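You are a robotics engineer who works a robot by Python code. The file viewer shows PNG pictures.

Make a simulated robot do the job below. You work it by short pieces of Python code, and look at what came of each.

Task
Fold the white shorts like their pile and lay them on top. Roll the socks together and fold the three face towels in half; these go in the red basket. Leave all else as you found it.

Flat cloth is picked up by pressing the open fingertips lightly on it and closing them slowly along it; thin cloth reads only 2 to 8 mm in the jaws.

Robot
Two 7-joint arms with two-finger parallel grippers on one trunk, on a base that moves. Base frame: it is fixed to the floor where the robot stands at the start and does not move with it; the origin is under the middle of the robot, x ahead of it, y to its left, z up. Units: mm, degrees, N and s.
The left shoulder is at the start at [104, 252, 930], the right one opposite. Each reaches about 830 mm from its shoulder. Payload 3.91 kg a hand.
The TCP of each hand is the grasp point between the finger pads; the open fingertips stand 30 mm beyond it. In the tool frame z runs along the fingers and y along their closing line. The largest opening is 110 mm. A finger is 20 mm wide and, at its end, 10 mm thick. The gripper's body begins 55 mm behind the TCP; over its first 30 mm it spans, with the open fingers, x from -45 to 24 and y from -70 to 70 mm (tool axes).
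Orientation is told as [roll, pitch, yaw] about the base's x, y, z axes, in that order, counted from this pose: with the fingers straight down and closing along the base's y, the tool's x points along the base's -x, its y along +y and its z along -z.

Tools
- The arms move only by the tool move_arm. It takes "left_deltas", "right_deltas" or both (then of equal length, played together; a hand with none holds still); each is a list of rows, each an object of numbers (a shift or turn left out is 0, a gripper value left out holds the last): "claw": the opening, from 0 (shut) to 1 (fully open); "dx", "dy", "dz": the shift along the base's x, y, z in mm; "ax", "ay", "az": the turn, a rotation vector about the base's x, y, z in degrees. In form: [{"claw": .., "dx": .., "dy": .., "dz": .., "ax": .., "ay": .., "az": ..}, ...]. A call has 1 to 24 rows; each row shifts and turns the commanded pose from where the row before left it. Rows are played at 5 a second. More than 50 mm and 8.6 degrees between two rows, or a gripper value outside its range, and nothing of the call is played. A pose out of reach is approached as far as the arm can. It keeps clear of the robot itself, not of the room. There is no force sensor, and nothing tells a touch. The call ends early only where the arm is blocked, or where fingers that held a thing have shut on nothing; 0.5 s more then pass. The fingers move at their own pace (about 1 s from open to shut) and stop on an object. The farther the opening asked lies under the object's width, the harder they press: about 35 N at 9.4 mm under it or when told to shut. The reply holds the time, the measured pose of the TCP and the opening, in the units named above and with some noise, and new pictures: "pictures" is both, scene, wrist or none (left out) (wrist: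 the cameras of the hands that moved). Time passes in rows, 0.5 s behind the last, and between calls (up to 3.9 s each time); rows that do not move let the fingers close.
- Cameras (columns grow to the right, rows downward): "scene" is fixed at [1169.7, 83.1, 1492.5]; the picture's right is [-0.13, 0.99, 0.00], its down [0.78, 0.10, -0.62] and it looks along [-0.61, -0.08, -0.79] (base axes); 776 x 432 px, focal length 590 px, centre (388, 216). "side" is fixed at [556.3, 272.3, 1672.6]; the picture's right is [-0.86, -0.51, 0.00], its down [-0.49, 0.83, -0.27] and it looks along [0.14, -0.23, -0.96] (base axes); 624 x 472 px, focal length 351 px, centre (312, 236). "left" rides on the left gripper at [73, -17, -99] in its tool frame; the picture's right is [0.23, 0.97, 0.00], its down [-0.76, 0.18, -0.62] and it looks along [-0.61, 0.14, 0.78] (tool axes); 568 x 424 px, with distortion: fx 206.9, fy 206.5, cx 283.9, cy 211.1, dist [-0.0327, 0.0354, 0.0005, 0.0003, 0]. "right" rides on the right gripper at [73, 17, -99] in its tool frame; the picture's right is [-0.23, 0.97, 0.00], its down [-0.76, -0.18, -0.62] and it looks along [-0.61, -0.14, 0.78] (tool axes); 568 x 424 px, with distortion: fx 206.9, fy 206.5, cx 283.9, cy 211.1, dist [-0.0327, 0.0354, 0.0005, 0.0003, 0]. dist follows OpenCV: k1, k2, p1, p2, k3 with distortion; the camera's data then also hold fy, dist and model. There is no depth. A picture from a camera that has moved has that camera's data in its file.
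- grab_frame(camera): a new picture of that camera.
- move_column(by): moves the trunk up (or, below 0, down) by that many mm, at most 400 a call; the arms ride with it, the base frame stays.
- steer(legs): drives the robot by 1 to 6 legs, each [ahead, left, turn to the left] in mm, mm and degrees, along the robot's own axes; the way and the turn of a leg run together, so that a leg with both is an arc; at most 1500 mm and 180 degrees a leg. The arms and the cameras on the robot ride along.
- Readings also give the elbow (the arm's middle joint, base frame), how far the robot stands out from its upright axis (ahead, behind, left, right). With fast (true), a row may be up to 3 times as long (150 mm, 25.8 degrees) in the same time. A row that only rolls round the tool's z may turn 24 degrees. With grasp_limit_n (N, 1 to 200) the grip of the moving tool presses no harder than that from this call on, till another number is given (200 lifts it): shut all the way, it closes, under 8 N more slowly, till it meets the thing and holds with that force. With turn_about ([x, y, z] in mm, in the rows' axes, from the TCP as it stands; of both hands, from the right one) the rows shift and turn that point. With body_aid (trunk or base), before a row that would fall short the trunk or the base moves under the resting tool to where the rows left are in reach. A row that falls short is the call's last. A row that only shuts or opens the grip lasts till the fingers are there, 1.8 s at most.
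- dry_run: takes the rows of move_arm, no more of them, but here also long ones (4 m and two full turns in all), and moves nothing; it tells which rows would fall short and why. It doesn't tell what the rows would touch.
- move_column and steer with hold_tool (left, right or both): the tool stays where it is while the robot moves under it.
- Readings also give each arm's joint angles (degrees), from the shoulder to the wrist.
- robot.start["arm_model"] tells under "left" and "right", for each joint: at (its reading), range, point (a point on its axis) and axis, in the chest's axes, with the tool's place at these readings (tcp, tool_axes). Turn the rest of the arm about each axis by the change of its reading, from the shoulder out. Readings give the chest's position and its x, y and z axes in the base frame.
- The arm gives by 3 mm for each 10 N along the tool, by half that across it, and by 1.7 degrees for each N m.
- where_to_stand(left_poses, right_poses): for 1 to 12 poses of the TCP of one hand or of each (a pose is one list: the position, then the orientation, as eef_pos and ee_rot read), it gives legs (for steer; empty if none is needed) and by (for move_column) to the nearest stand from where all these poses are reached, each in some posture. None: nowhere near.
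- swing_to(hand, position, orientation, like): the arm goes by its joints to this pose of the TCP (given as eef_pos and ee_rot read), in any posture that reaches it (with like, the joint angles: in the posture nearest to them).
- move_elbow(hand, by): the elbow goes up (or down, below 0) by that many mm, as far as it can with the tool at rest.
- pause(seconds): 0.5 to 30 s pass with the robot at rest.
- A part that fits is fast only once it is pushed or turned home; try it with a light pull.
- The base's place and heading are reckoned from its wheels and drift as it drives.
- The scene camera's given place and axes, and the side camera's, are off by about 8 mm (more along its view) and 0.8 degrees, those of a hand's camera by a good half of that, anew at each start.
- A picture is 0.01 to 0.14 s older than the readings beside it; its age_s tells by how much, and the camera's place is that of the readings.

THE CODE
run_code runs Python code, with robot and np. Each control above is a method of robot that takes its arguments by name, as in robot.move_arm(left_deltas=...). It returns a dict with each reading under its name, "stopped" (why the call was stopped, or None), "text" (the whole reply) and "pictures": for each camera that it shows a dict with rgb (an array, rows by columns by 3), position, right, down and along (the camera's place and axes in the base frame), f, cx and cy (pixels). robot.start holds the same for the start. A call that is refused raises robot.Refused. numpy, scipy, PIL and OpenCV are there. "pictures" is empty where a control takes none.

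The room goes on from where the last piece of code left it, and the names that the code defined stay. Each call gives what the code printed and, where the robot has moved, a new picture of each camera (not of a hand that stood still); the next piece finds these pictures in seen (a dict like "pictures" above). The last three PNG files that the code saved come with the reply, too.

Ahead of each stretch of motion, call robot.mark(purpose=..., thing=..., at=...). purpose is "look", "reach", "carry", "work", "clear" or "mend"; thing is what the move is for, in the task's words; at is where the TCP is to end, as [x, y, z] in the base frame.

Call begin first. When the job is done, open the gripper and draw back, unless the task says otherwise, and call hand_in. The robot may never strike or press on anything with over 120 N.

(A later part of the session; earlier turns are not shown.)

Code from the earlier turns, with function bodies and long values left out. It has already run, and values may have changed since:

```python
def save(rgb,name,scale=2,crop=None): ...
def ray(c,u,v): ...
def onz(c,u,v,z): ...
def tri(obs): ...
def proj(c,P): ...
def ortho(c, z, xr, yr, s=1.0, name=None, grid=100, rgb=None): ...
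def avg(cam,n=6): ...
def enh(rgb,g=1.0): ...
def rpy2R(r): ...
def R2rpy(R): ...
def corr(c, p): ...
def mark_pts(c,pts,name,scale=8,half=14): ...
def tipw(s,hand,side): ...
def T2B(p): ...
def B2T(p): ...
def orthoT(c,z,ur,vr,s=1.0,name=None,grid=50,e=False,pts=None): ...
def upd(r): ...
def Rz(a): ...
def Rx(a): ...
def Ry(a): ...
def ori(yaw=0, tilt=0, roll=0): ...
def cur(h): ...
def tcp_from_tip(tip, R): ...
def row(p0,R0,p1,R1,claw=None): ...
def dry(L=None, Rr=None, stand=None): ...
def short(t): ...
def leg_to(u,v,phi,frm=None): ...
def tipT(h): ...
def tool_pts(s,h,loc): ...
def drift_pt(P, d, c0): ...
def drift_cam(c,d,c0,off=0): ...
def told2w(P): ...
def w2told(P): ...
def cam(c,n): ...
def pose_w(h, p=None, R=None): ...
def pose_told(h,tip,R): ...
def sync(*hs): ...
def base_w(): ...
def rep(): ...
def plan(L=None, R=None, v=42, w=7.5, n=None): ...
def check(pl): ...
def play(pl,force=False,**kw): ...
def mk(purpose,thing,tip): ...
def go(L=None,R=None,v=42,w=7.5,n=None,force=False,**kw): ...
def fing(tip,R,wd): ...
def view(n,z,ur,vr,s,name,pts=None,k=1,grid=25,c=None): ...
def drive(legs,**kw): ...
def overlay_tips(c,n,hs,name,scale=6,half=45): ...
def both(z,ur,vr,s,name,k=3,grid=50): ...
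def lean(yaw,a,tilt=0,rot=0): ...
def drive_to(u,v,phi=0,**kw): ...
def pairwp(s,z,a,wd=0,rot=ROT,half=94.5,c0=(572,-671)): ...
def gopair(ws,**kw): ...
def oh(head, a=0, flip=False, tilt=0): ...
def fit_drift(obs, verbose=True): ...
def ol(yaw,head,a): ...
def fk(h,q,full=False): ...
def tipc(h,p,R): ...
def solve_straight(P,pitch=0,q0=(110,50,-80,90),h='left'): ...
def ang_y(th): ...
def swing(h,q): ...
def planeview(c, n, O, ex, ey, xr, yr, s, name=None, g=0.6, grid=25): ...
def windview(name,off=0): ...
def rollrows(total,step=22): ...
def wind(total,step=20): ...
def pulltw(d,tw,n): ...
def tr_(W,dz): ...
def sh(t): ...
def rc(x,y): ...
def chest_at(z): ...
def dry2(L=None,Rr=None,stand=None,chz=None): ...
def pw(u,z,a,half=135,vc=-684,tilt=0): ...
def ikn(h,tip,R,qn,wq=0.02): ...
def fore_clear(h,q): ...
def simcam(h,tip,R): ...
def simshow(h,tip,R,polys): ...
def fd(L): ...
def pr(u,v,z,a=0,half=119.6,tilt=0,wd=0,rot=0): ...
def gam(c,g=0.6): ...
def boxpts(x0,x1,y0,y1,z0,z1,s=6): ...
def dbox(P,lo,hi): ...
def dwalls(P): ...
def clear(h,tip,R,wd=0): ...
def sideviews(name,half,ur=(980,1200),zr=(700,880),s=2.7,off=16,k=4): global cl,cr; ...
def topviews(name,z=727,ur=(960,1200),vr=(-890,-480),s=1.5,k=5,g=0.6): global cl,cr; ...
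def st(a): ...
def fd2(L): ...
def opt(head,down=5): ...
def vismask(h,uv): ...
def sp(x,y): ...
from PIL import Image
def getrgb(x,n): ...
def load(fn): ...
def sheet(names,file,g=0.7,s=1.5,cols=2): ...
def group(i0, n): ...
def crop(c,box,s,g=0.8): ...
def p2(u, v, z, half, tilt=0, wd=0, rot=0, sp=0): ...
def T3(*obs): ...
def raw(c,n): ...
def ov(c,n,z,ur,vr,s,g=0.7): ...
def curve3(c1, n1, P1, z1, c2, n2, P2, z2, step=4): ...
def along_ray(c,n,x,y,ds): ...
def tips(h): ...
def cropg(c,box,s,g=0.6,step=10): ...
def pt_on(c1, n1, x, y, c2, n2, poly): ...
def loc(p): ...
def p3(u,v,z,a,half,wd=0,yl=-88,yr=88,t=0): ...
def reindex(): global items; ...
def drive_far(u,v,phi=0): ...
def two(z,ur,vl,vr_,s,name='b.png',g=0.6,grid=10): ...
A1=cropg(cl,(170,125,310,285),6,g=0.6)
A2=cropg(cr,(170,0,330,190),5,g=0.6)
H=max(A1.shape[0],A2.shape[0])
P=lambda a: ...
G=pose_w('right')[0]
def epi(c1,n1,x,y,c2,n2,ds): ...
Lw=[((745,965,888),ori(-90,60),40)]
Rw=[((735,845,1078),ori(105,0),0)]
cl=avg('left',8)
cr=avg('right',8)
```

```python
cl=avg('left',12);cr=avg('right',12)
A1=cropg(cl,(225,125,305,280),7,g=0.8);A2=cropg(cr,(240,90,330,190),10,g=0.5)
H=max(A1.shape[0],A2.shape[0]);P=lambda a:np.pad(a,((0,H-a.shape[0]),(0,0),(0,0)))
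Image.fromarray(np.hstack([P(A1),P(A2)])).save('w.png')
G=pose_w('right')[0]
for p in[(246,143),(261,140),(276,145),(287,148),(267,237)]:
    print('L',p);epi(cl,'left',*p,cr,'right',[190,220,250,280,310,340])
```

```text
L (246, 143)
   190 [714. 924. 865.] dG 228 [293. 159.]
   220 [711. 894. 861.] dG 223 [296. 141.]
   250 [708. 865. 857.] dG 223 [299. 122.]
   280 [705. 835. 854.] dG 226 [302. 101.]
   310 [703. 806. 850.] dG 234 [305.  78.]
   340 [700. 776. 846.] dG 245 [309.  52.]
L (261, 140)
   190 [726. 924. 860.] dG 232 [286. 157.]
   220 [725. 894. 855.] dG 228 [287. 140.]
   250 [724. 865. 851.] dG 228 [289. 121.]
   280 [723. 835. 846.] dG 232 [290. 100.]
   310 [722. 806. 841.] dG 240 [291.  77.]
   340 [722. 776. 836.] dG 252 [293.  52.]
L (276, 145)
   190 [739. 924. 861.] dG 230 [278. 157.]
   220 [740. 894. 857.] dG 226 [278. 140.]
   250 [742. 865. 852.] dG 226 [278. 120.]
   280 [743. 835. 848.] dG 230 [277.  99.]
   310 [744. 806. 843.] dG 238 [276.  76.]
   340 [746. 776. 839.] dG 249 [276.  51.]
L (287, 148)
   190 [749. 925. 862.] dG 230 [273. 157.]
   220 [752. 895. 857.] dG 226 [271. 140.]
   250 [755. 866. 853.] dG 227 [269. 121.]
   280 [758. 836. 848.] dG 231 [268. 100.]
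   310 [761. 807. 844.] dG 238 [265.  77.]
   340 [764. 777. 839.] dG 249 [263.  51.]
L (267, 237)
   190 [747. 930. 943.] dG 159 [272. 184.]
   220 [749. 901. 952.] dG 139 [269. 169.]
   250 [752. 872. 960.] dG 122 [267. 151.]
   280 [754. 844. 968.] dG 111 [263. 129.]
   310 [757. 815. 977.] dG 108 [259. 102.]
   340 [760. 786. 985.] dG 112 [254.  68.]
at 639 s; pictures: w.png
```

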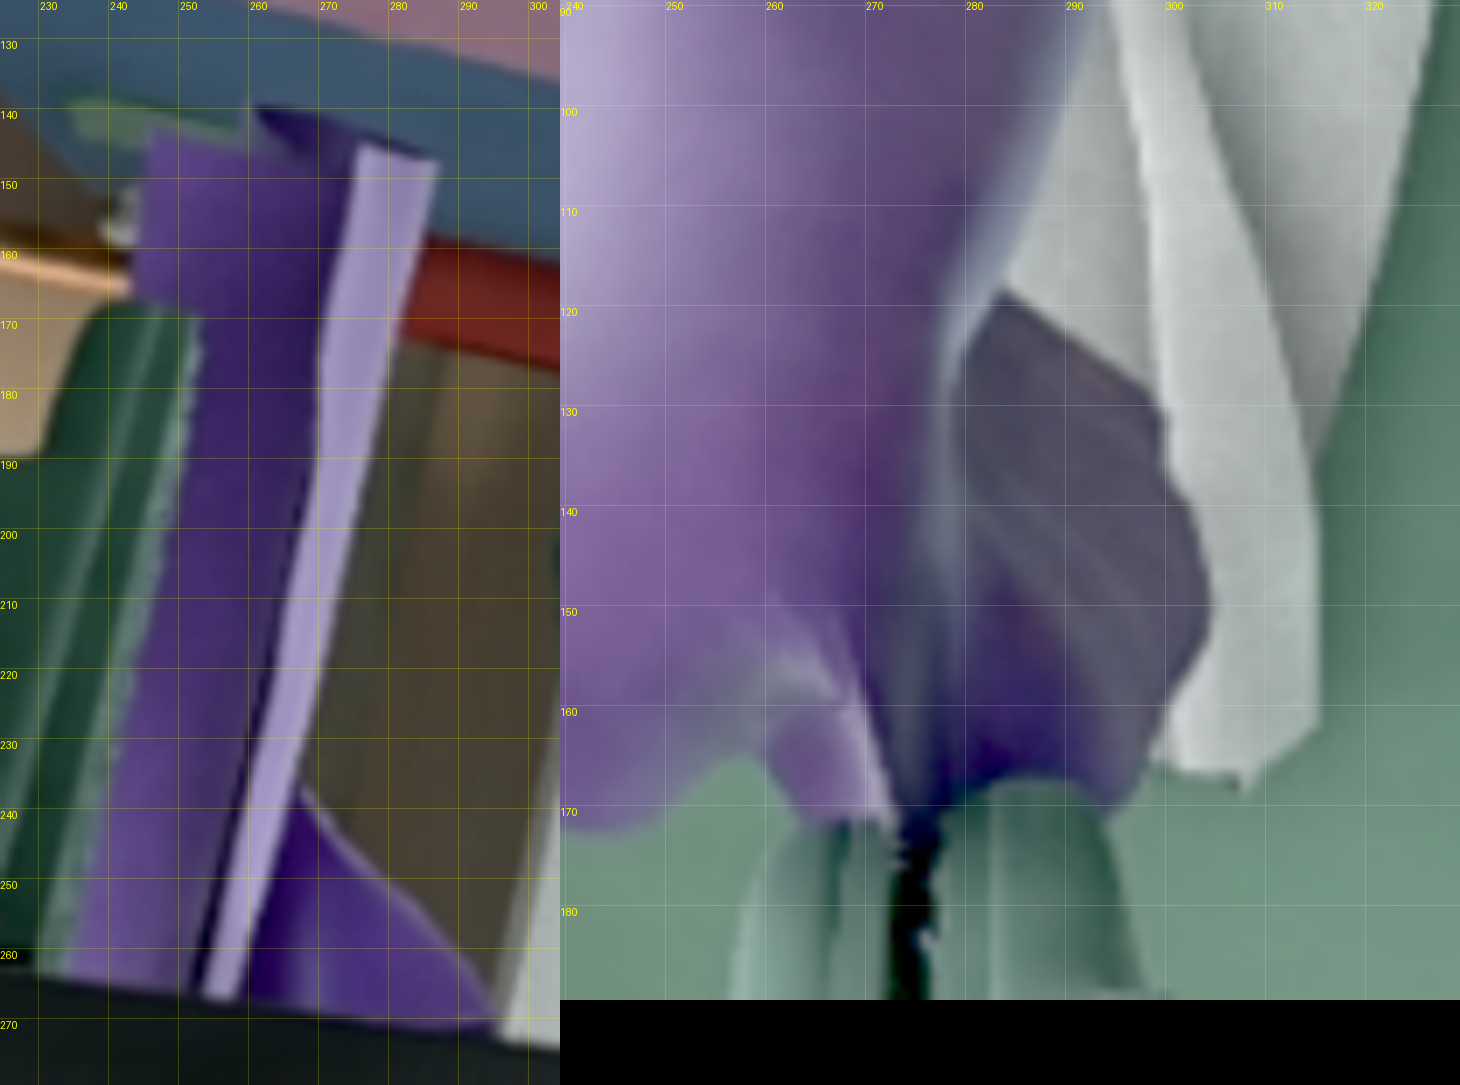

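```python
C1,r=T3((cl,'left',246,143),(cr,'right',300,129));print(C1,r)
for p in[(252,144),(258,145.5),(264,147)]: print(p,pt_on(cl,'left',*p,cr,'right',[(300,129),(284,118),(278,114)]))
for p in[(244.5,154),(243,164)]: print(p,pt_on(cl,'left',*p,cr,'right',[(300,129),(300,137),(303,142),(305,150),(303,156),(299,163)]))
yaw=-58;d=Rz(yaw)@[1,0,0];x=Rz(yaw)@[0,1,0]
pre=C1-22*d+1*x+[0,0,24]
Lw=[(pre,ori(yaw,60),24)]
print(pre,check(plan(Lw,None,42,7.5,None)))
mk('mend','purple cloth: reach its second corner',C1+22*d+[0,0,14])
go(L=Lw,v=25)
rep()
cl=avg('left',10);cr=avg('right',10)
A1=cropg(cl,(215,110,335,280),6,g=0.7);A2=cropg(cr,(250,90,350,200),9,g=0.5)
H=max(A1.shape[0],A2.shape[0]);P=lambda a:np.pad(a,((0,H-a.shape[0]),(0,0),(0,0)))
Image.fromarray(np.hstack([P(A1),P(A2)])).save('w.png')
print(proj(cam(cl,'left'),T2B(C1)))
```

```text
[707.  874.8 859. ] [2. 2.]
(252, 144) (array([715., 869., 858.]), np.float64(0.1))
(258, 145.5) (array([722., 865., 857.]), np.float64(0.1))
(264, 147) (array([729., 861., 857.]), np.float64(0.1))
(244.5, 154) (array([709., 871., 870.]), np.float64(2.0))
(243, 164) (array([709., 868., 881.]), np.float64(1.5))
[696.18982428 893.98697738 883.        ] (5, 'every row is in reach')
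t 639.9 stopped None base [199.1 854.6   0.1] chest z 1035.9
left tip [696.2 895.3 883.3] meas-cmd [0.  1.3 0.3] rpy [  0.3 -60.1 -58.3] w 24.0 q [107, 52, -76, 132, 56, -42, 31] elb [ 323. 1371.  964.]
right tip [ 735.7  845.3 1077.5] meas-cmd [ 0.7  0.3 -0.5] rpy [  0.   0. 105.] w 1.6 q [150, 4, -80, 61, 108, -112, -42] elb [ 508.  646. 1175.]
[281.9177151  144.95466426]
at 640 s; pictures: scene, left, side, w.png
```

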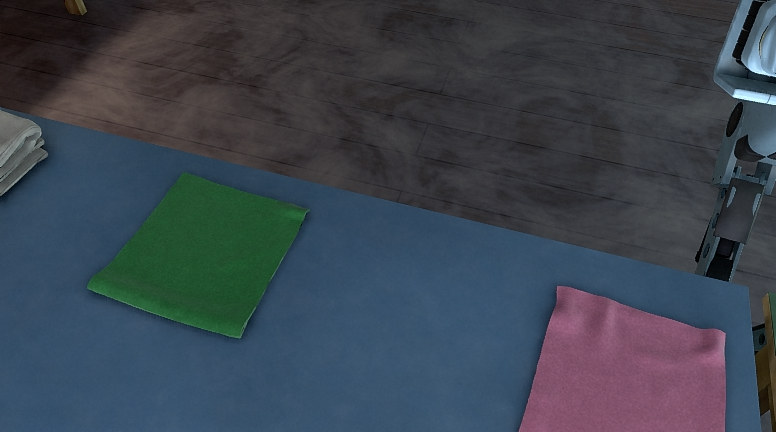

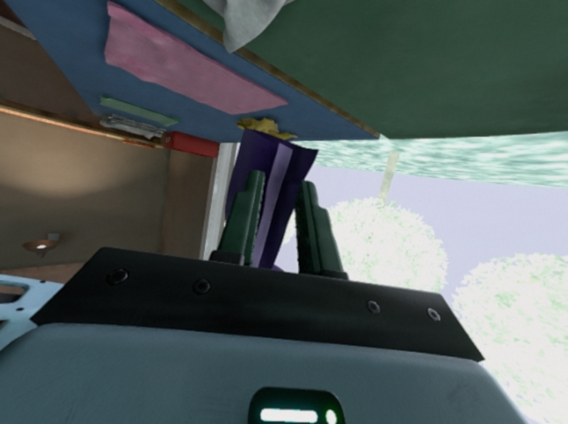

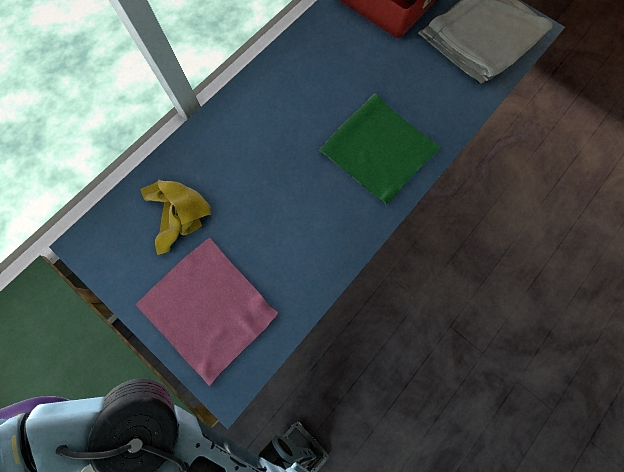

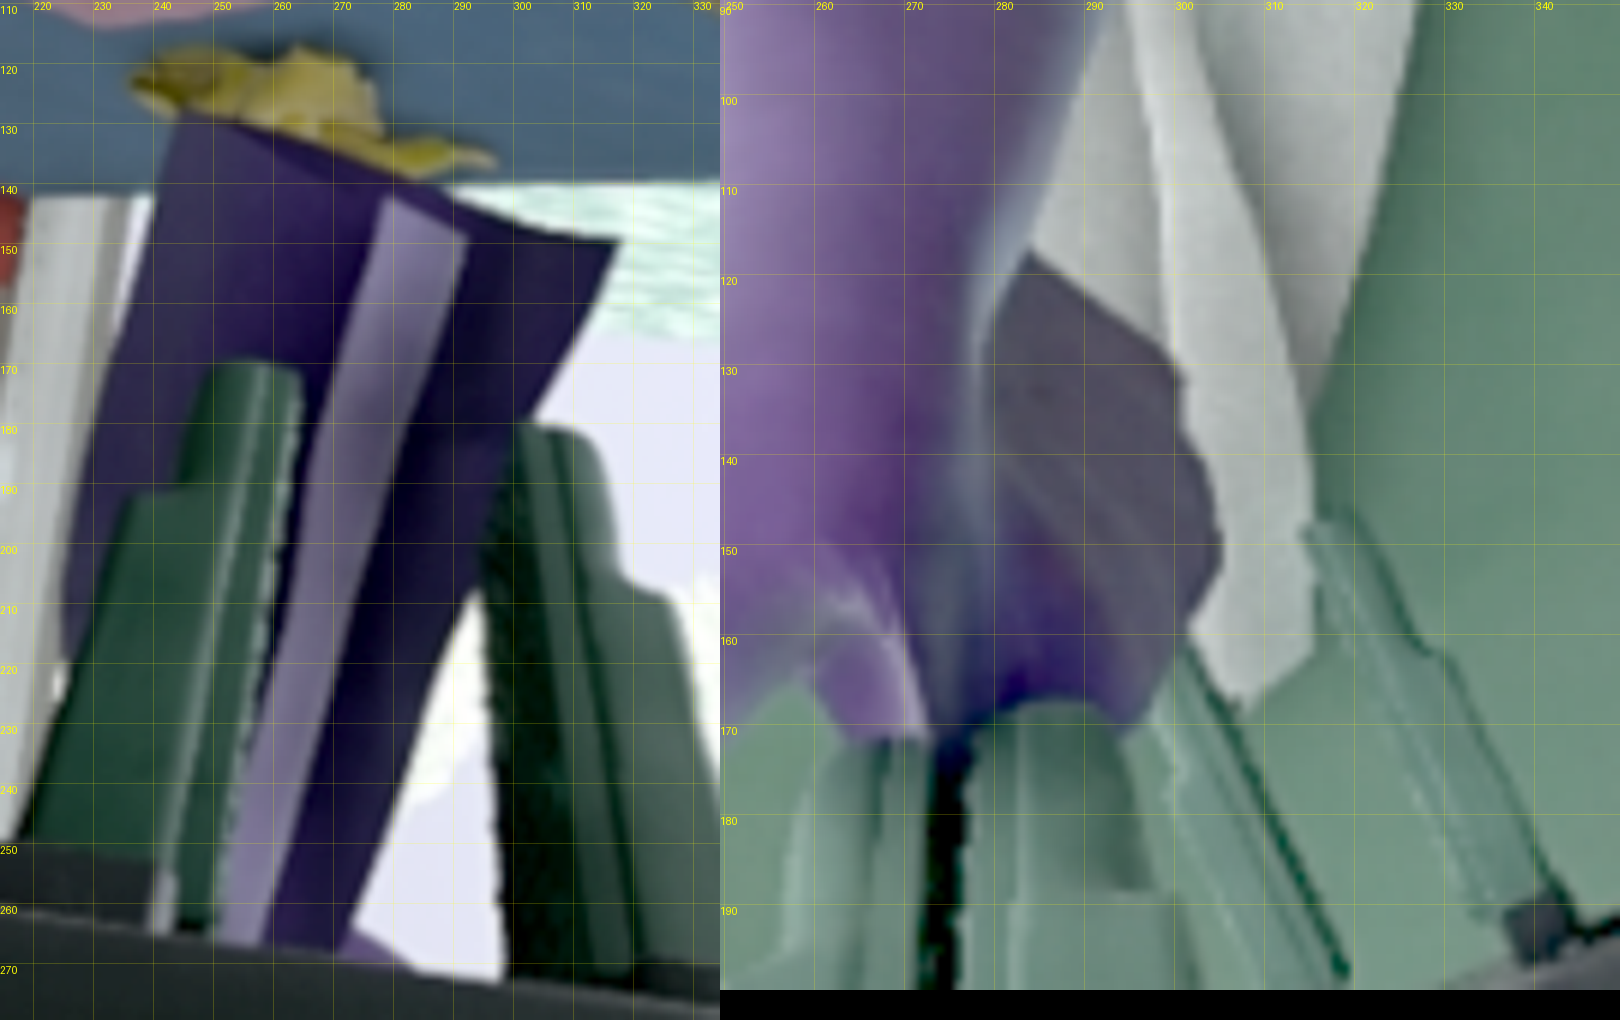

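```python
tg=C1+24*d+1*x+[0,0,12]
go(L=[(tg,ori(yaw,60),24),(tg,None,0),(tg,None,0)],v=18,n=[3,3,1])
rep()
cl=avg('left',6);cr=avg('right',6)
A1=cropg(cl,(215,110,335,280),6,g=0.7);A2=cropg(cr,(250,90,350,200),9,g=0.5)
H=max(A1.shape[0],A2.shape[0]);P=lambda a:np.pad(a,((0,H-a.shape[0]),(0,0),(0,0)))
Image.fromarray(np.hstack([P(A1),P(A2)])).save('w.png')
```

```text
t 651.6 stopped None base [199.1 854.7   0.1] chest z 1035.9
left tip [720.9 856.  870.4] meas-cmd [ 0.3  1.  -0.6] rpy [ -0.5 -59.9 -57.7] w 1.8 q [106, 44, -76, 125, 53, -43, 31] elb [ 360. 1339.  949.]
right tip [ 735.6  845.4 1077.5] meas-cmd [ 0.6  0.4 -0.5] rpy [  0.   0. 105.] w 1.6 q [150, 4, -80, 61, 108, -112, -42] elb [ 508.  646. 1175.]
at 652 s; pictures: scene, left, side, w.png
```

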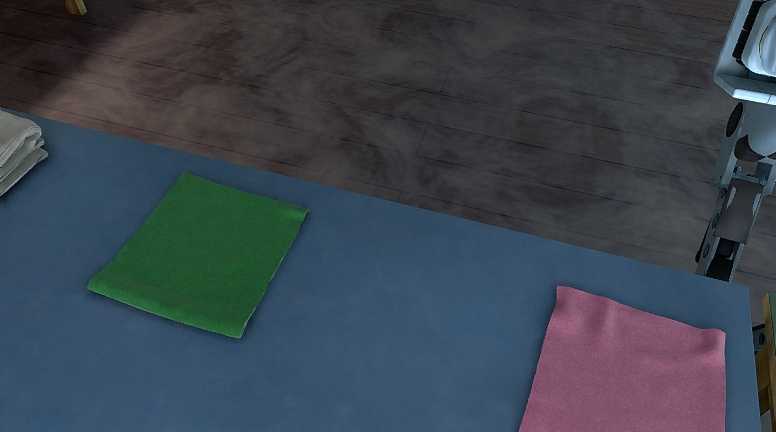

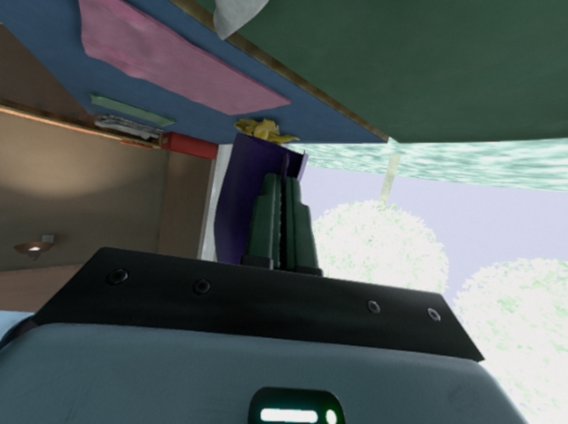

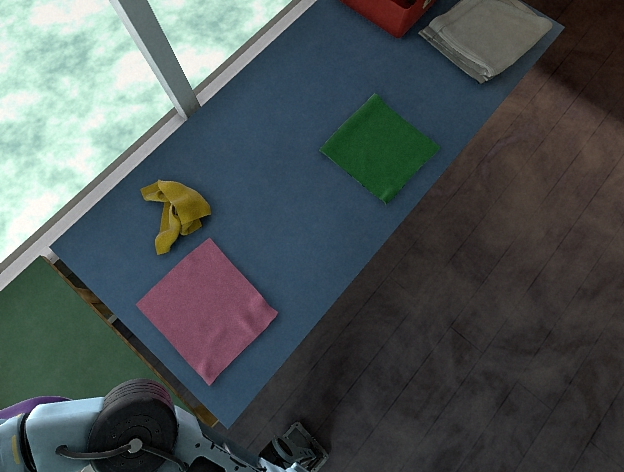

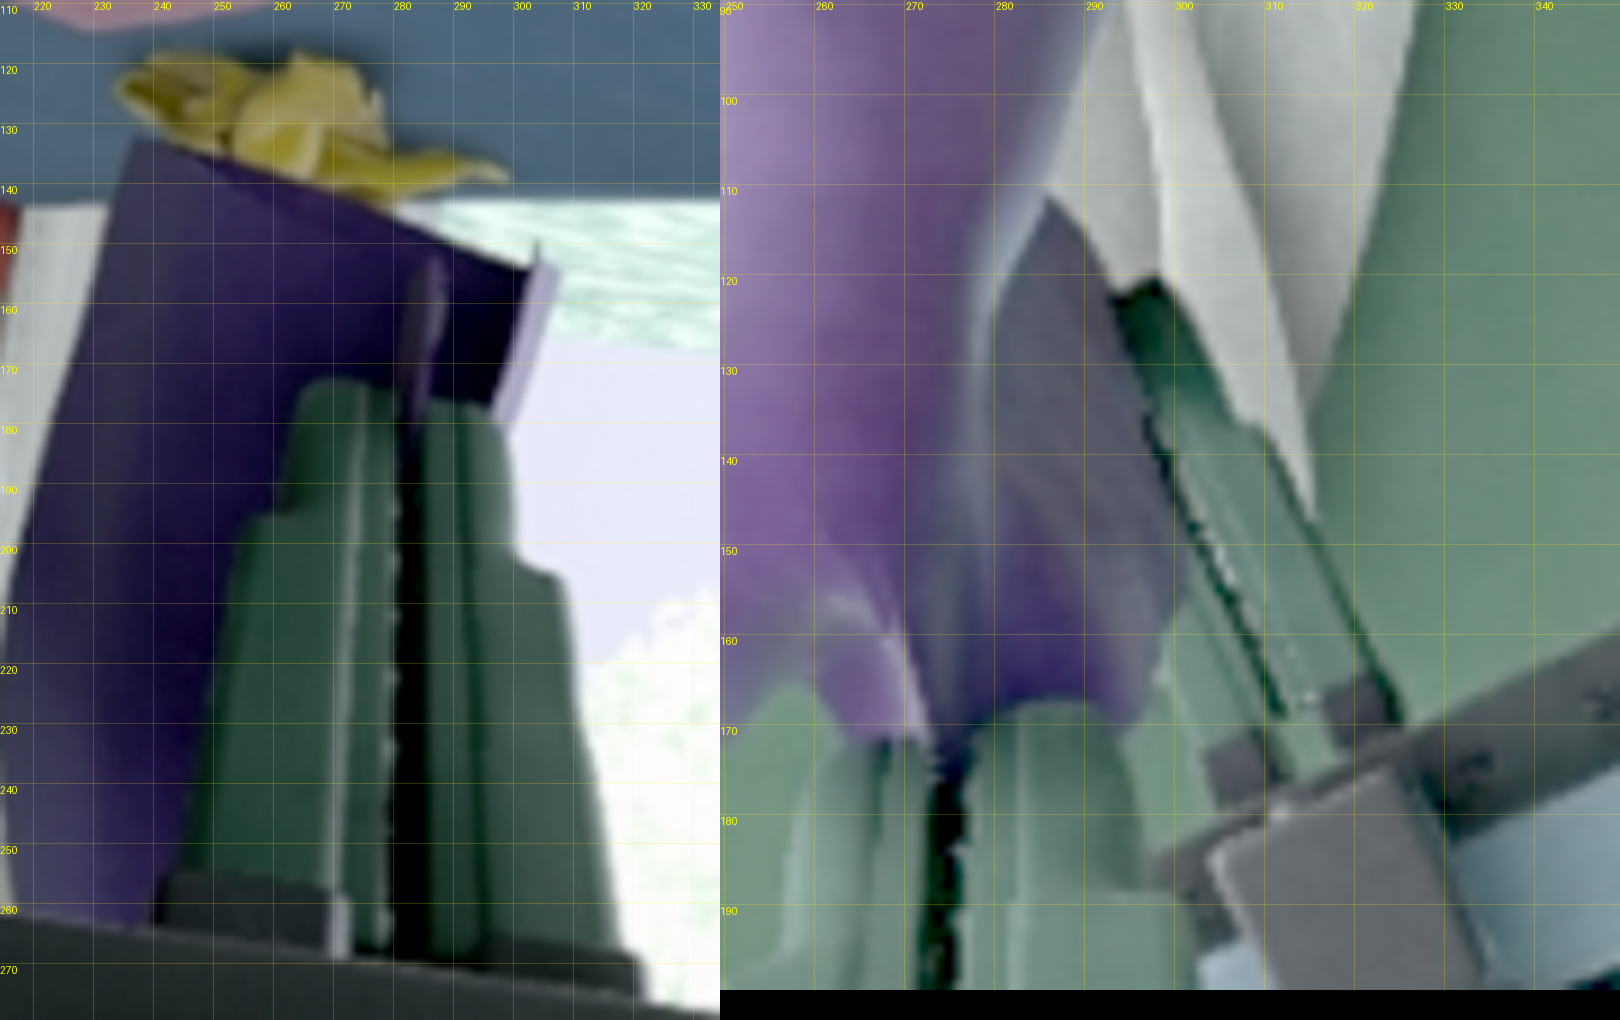

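```python
def ppair(u,v,z,half,a,rot=0,wl=0,wr=0,tl=0,yl=-90):
    M=Rz(rot);c=np.array([u,v,z],float)
    return (c+M@[0,half,0],lean(yl,a,tl,rot),wl),(c-M@[0,half,0],ori(rot,a),wr)
Lw=[((735,925,890),ori(-70,42),0),((755,980,945),ori(-82,18),0)]
Rw=[((742,825,1066),ori(68,0),0),((755,800,1040),ori(32,3),0)]
e=ppair(775,887,1005,103,8)
Lw.append(e[0]);Rw.append(e[1])
print([np.linalg.norm(np.array(a[0])-np.array(b[0])).round() for a,b in zip(Lw,Rw)])
print(check(plan(Lw,Rw,42,7.5,None)))
for a in (30,35,40,45):
    ws=[e,ppair(850,887,930,103,15),ppair(950,887,810,103,a-5,-2),ppair(1038,885,727,103,a,-3),ppair(1062,885,727,103,a,-3)]
    print(a,dry([w[0] for w in ws],[w[1] for w in ws]))
```

```text
[np.float64(203.0), np.float64(204.0), np.float64(206.0)]
(15, 'every row is in reach')
30 left hand would fall short: row 2, 3, 4, 5 (row 2: the arm would meet the robot's body; short by 104.0 mm and 7.0 degrees; no clear posture reaches the last pose from here; it does with the base 300.0 mm ahead and 0.0 to the left; with body_aid the robot looks for a place from which the rows are in reach)
right hand would fall short: row 3, 4, 5 (row 3: the arm is stretched; short by 63.0 mm and 5.0 degrees; no clear posture reaches the last pose from here; it does with the base 200.0 mm ahead and 0.0 to the left; with body_aid the robot looks for a place from which the rows are in reach)
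35 left hand would fall short: row 2, 3, 4, 5 (row 2: the arm would meet the robot's body; short by 104.0 mm and 7.0 degrees; no clear posture reaches the last pose from here; it does with the base 300.0 mm ahead and 0.0 to the left; with body_aid the robot looks for a place from which the rows are in reach)
right hand would fall short: row 3, 4, 5 (row 3: the arm is stretched; short by 22.0 mm and 2.0 degrees; no clear posture reaches the last pose from here; it does with the base 200.0 mm ahead and 0.0 to the left; with body_aid the robot looks for a place from which the rows are in reach)
40 left hand would fall short: row 2, 3, 4, 5 (row 2: the arm would meet the robot's body; short by 104.0 mm and 7.0 degrees; no clear posture reaches the last pose from here; it does with the base 141.0 mm ahead and -141.0 to the left and the trunk moved by -150.0; with body_aid the robot looks for a place from which the rows are in reach)
right hand would fall short: row 4, 5 (row 4: the arm is stretched; short by 107.0 mm and 4.0 degrees; no clear posture reaches the last pose from here; it does with the base 100.0 mm ahead and 0.0 to the left and the trunk moved by -150.0; with body_aid the robot looks for a place from which the rows are in reach)
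45 left hand would fall short: row 2, 3, 4, 5 (row 2: the arm would meet the robot's body; short by 104.0 mm and 7.0 degrees; no clear posture reaches the last pose from here; it does with the base 200.0 mm ahead and 0.0 to the left and the trunk moved by -150.0; with body_aid the robot looks for a place from which the rows are in reach)
right hand would fall short: row 4, 5 (row 4: the arm is stretched; short by 86.0 mm and 3.0 degrees; no clear posture reaches the last pose from here; it does with the base 100.0 mm ahead and 0.0 to the left and the trunk moved by -150.0; with body_aid the robot looks for a place from which the rows are in reach)
at 652 s; pictures: scene, side
```

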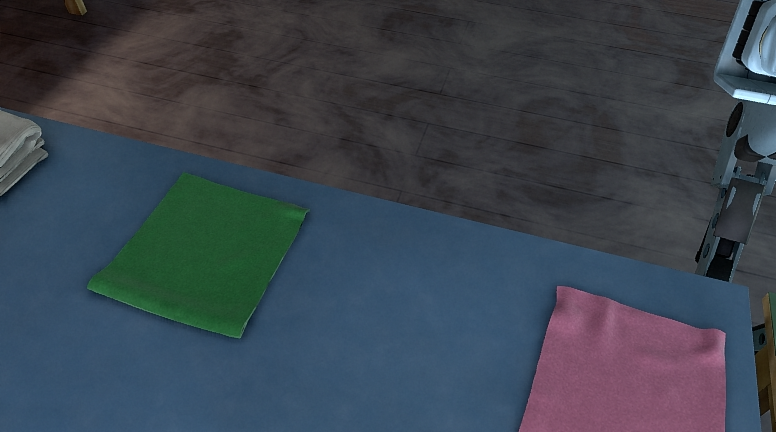

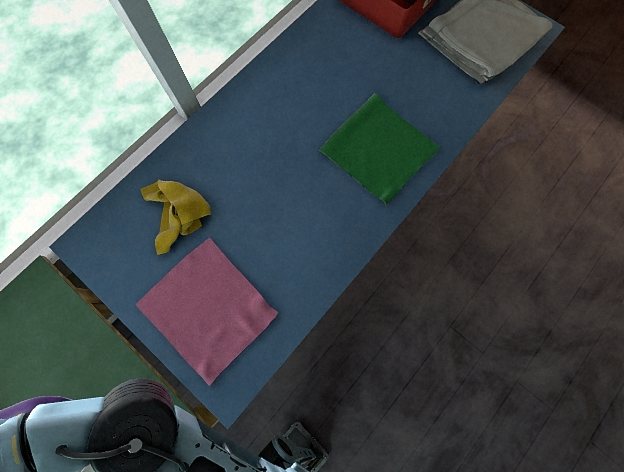

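```python
def lay(a): return [ppair(850,887,930,103,15),ppair(950,887,810,103,a-5,-2),ppair(1038,885,727,103,a,-3),ppair(1065,885,727,103,a,-3)]
for stand in[(290,965,0),(290,965,-8),(315,1010,-10)]:
  for chz in(1036,950):
    for a in(32,40):
        ws=lay(a)
        t1=dry2([w[0] for w in ws],None,stand,chz);t2=dry2(None,[w[1] for w in ws],stand,chz)
        print(stand,chz,a,'L',t1[:110].replace('left hand would fall short: ',''),'| R',t2[:110].replace('right hand would fall short: ',''))
```

```text
(290, 965, 0) 1036 32 L row 1, 2, 3, 4 (row 1: the arm would meet the other arm; short by 9.0 mm and 8.0 d | R every row is in reach
(290, 965, 0) 1036 40 L row 1, 2, 3, 4 (row 1: the arm would meet the other arm; short by 9.0 mm and 8.0 d | R every row is in reach
(290, 965, 0) 950 32 L row 1, 2, 3, 4 (row 1: the arm would meet the other arm; short by 19.0 mm and 6.0  | R every row is in reach
(290, 965, 0) 950 40 L row 1, 2, 3, 4 (row 1: the arm would meet the other arm; short by 19.0 mm and 6.0  | R every row is in reach
(290, 965, -8) 1036 32 L every row is in reach | R every row is in reach
(290, 965, -8) 1036 40 L every row is in reach | R every row is in reach
(290, 965, -8) 950 32 L every row is in reach | R every row is in reach
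(290, 965, -8) 950 40 L every row is in reach | R every row is in reach
(315, 1010, -10) 1036 32 L every row is in reach | R every row is in reach
(315, 1010, -10) 1036 40 L every row is in reach | R every row is in reach
(315, 1010, -10) 950 32 L every row is in reach | R every row is in reach
(315, 1010, -10) 950 40 L every row is in reach | R every row is in reach
at 652 s; pictures: scene, side
```

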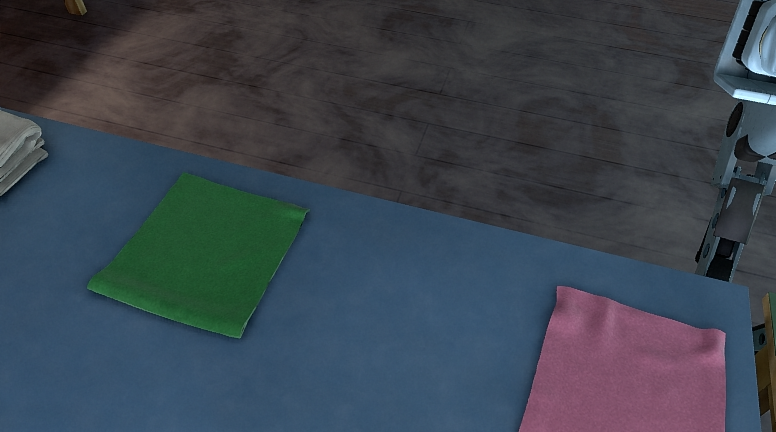

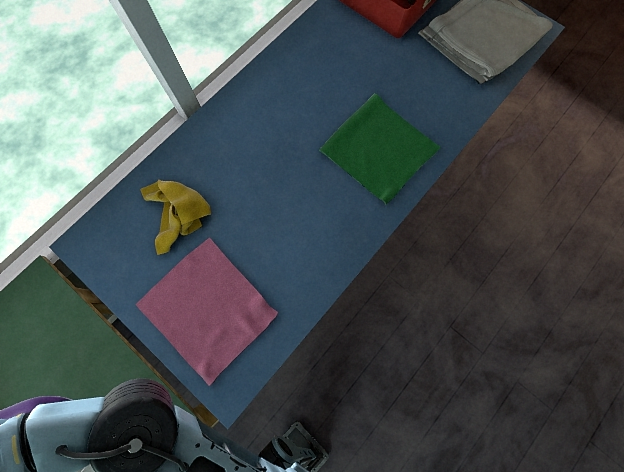

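```python
Lw=[((728,915,885),ori(-68,44),0),((738,958,940),ori(-80,20),0)]
Rw=[((738,820,1066),ori(68,0),0),((744,782,1044),ori(32,3),0)]
e=ppair(745,860,1010,103,6,4)
Lw.append(e[0]);Rw.append(e[1])
print([np.linalg.norm(np.array(a[0])-np.array(b[0])).round() for a,b in zip(Lw,Rw)])
mk('mend','purple cloth: spread its hem so it falls open',e[0][0])
print(go(L=Lw,R=Rw,v=36))
rep()
cl=avg('left',6);cr=avg('right',6)
Image.fromarray(np.hstack([gam(cl,0.7)['rgb'],gam(cr,0.7)['rgb']])).resize((1704,636),Image.LANCZOS).save('w.png')
```

```text
[np.float64(205.0), np.float64(205.0), np.float64(206.0)]
True
t 654.9 stopped None base [199.1 854.6   0.1] chest z 1035.8
left tip [ 736.7  961.3 1010. ] meas-cmd [-1.1 -1.5 -0. ] rpy [  5.7  -0.5 -86.3] w 1.8 q [146, 26, -85, 90, 104, -102, -20] elb [ 412. 1257. 1140.]
right tip [ 751.2  761.1 1010.6] meas-cmd [-1.   3.9  0.6] rpy [ 0.7 -5.9  3.9] w 1.6 q [152, 23, -93, 84, 110, -96, 58] elb [ 509.  538. 1170.]
at 656 s; pictures: scene, right, left, side, w.png
```

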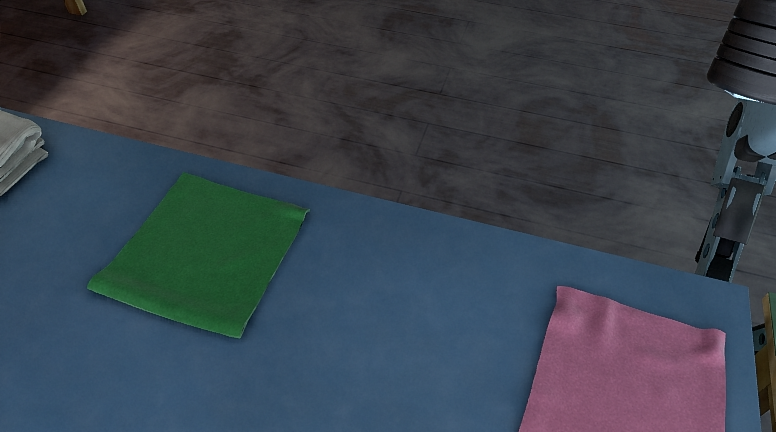

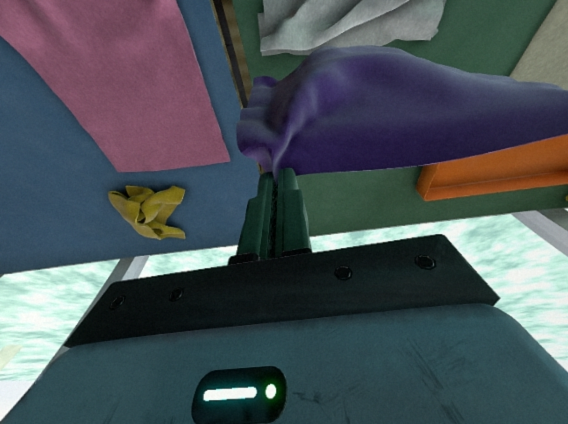

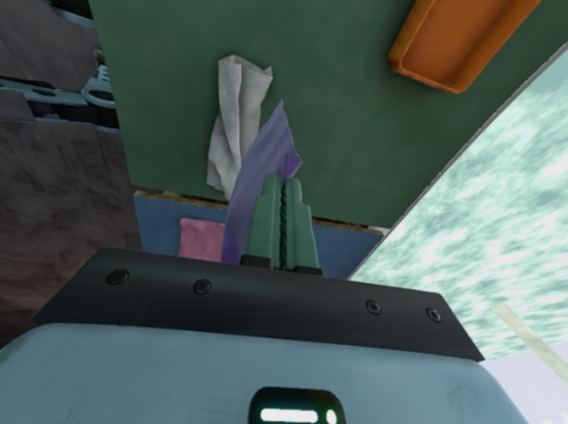

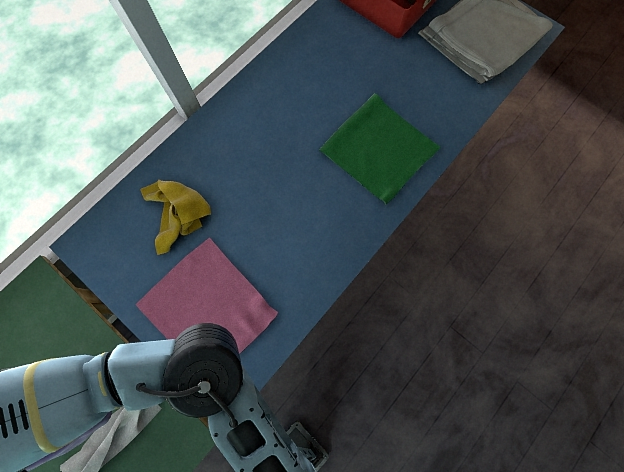

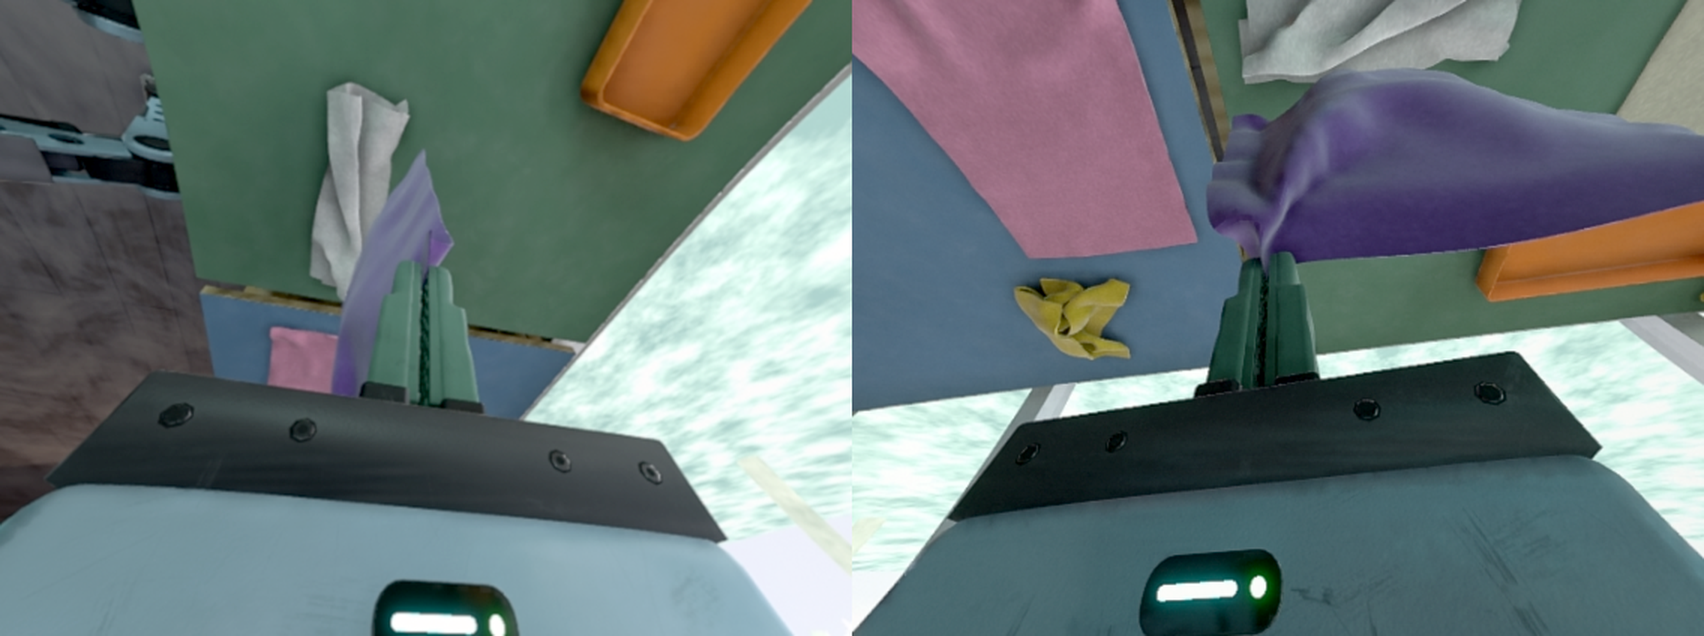

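```python
G=pose_w('left')[0]
for p in[(283,101),(302,162)]:
    print('L',p);epi(cl,'left',*p,cr,'right',[150,180,220,260,300,340,380])
G=pose_w('right')[0]
for p in[(255,76),(238,130)]:
    print('R',p);epi(cr,'right',*p,cl,'left',[150,180,220,260,300,340,380])
A1=cropg(cl,(205,85,325,275),5,g=0.7);A2=cropg(cr,(220,30,568,190),3.5,g=0.45,step=20)
H=max(A1.shape[0],A2.shape[0]);P=lambda a:np.pad(a,((0,H-a.shape[0]),(0,0),(0,0)))
Image.fromarray(np.hstack([P(A1),P(A2)])).save('w.png')
```

```text
L (283, 101)
   150 [ 727. 1012.  984.] dG 57 [860.  -4.]
   180 [ 732. 1006.  955.] dG 71 [672.  35.]
   220 [737. 999. 916.] dG 102 [560.  55.]
   260 [743. 992. 877.] dG 137 [501.  62.]
   300 [749. 985. 838.] dG 174 [463.  66.]
   340 [755. 978. 799.] dG 213 [435.  67.]
   380 [760. 971. 760.] dG 251 [414.  68.]
L (302, 162)
   150 [749. 980. 998.] dG 26 [671. 103.]
   180 [758. 969. 972.] dG 44 [560. 115.]
   220 [770. 954. 937.] dG 80 [485. 120.]
   260 [782. 938. 902.] dG 119 [440. 122.]
   300 [793. 923. 867.] dG 158 [408. 123.]
   340 [805. 907. 832.] dG 198 [383. 124.]
   380 [817. 892. 797.] dG 238 [364. 124.]
R (255, 76)
   150 [691. 757. 983.] dG 66 [203. 294.]
   180 [696. 754. 953.] dG 80 [210. 276.]
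   220 [703. 749. 914.] dG 108 [219. 257.]
   260 [710. 745. 875.] dG 143 [225. 241.]
   300 [717. 740. 836.] dG 179 [231. 228.]
   340 [724. 735. 797.] dG 217 [236. 217.]
   380 [730. 731. 757.] dG 256 [240. 208.]
R (238, 130)
   150 [718. 740. 993.] dG 44 [220. 309.]
   180 [728. 733. 966.] dG 58 [229. 293.]
   220 [742. 723. 929.] dG 90 [239. 276.]
   260 [755. 714. 893.] dG 127 [247. 262.]
   300 [769. 705. 857.] dG 165 [254. 251.]
   340 [783. 695. 820.] dG 204 [259. 242.]
   380 [797. 686. 784.] dG 243 [264. 233.]
at 656 s; pictures: w.png
```

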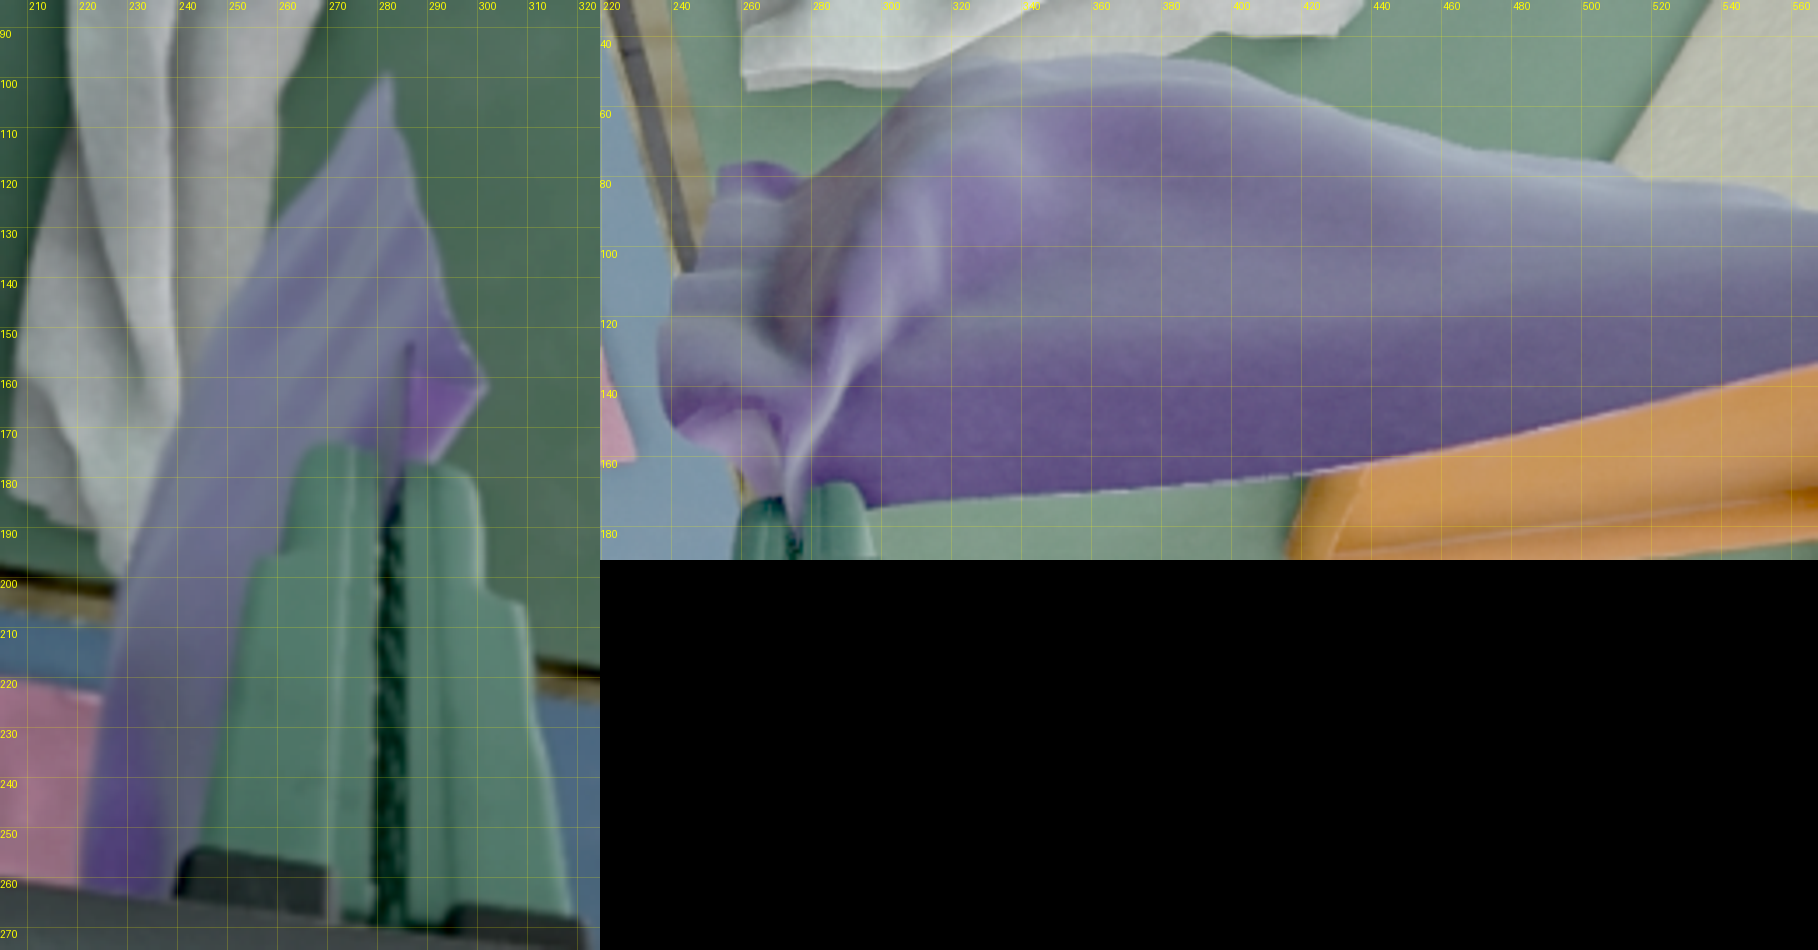

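```python
cl=avg('left',16);cr=avg('right',16);cs=avg('side',10)
def zoom(c,box,s,lo=1,hi=99,g=0.8):
    x0,y0,x1,y1=box;a=c['rgb'][y0:y1,x0:x1].astype(float)
    l,h=np.percentile(a,[lo,hi]);a=np.clip((a-l)/(h-l),0,1)**g*255
    return np.array(Image.fromarray(a.astype(np.uint8)).resize((int((x1-x0)*s),int((y1-y0)*s)),Image.LANCZOS))
def hs(*As):
    H=max(a.shape[0] for a in As);return Image.fromarray(np.hstack([np.pad(a,((0,H-a.shape[0]),(0,4),(0,0))) for a in As]))
hs(zoom(cl,(250,90,320,200),9),zoom(cr,(228,60,318,195),7.5,hi=97)).save('w.png')
hs(zoom(cs,(40,370,200,472),8)).save('a.png')
```

```text
at 656 s; pictures: w.png, a.png
```

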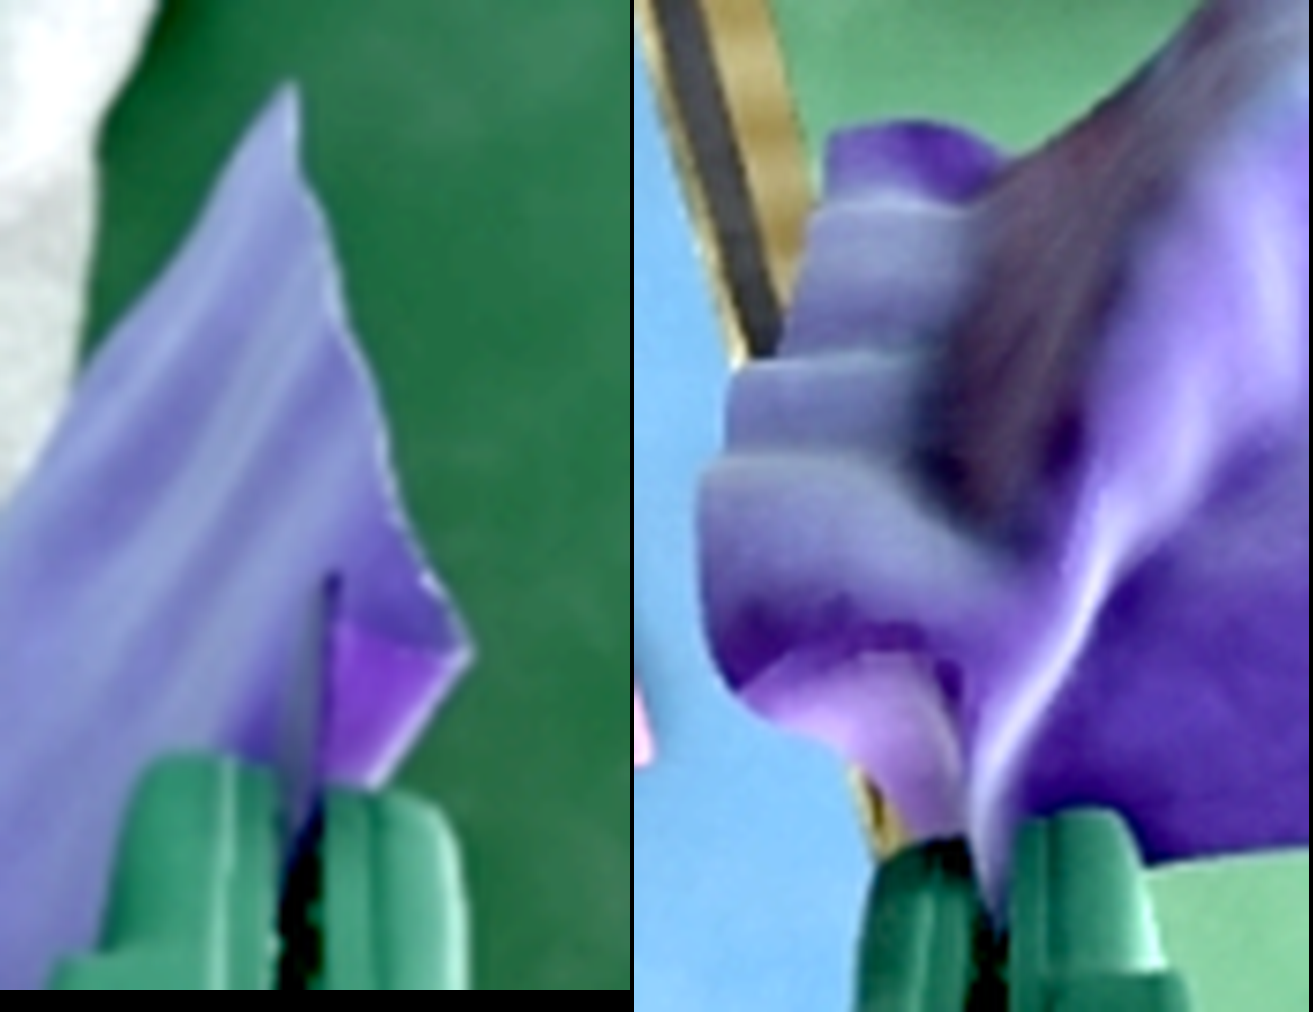

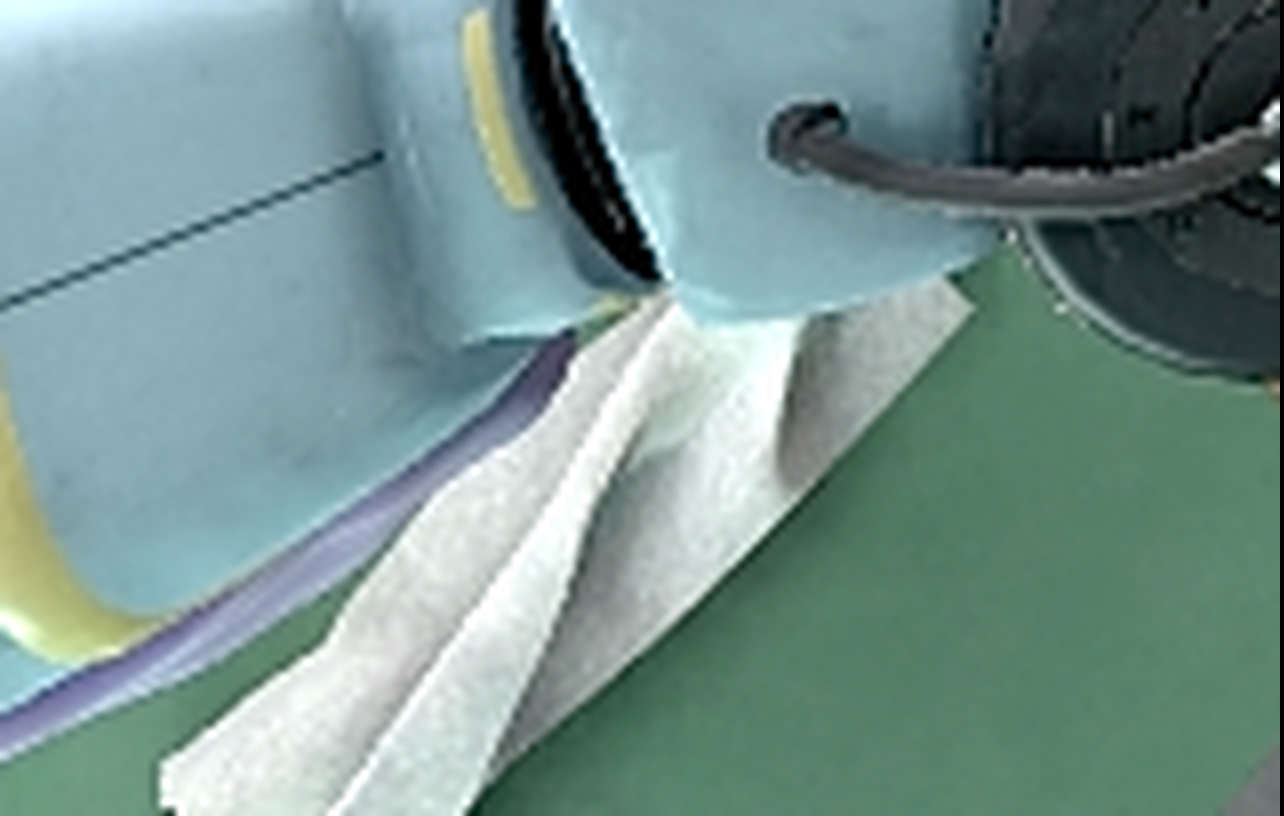

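```python
mk('mend','purple cloth: carry it to its old place',(845,990,1010))
drive_to(286,965,-8)
rep()
cl=avg('left',6);cr=avg('right',6)
two(721,(480,1250),(760,1300),(600,1140),1.2,grid=50)
view('side',721,(600,1200),(640,1100),1.5,'a.png',k=4,grid=50);
```

```text
t 658.5 stopped None base [291.5 962.1  -8. ] chest z 1035.6
left tip [ 835.8  996.3 1009.1] meas-cmd [0. 0. 0.] rpy [  5.7  -0.2 -94.1] w 1.8 q [146, 26, -85, 90, 104, -102, -20] elb [ 540. 1329. 1141.]
right tip [ 822.1  796.1 1010.1] meas-cmd [0. 0. 0.] rpy [ 1.  -6.1 -4.1] w 1.6 q [152, 23, -93, 85, 110, -96, 59] elb [ 537.  603. 1169.]
at 660 s; pictures: scene, right, left, side, b.png, a.png
```

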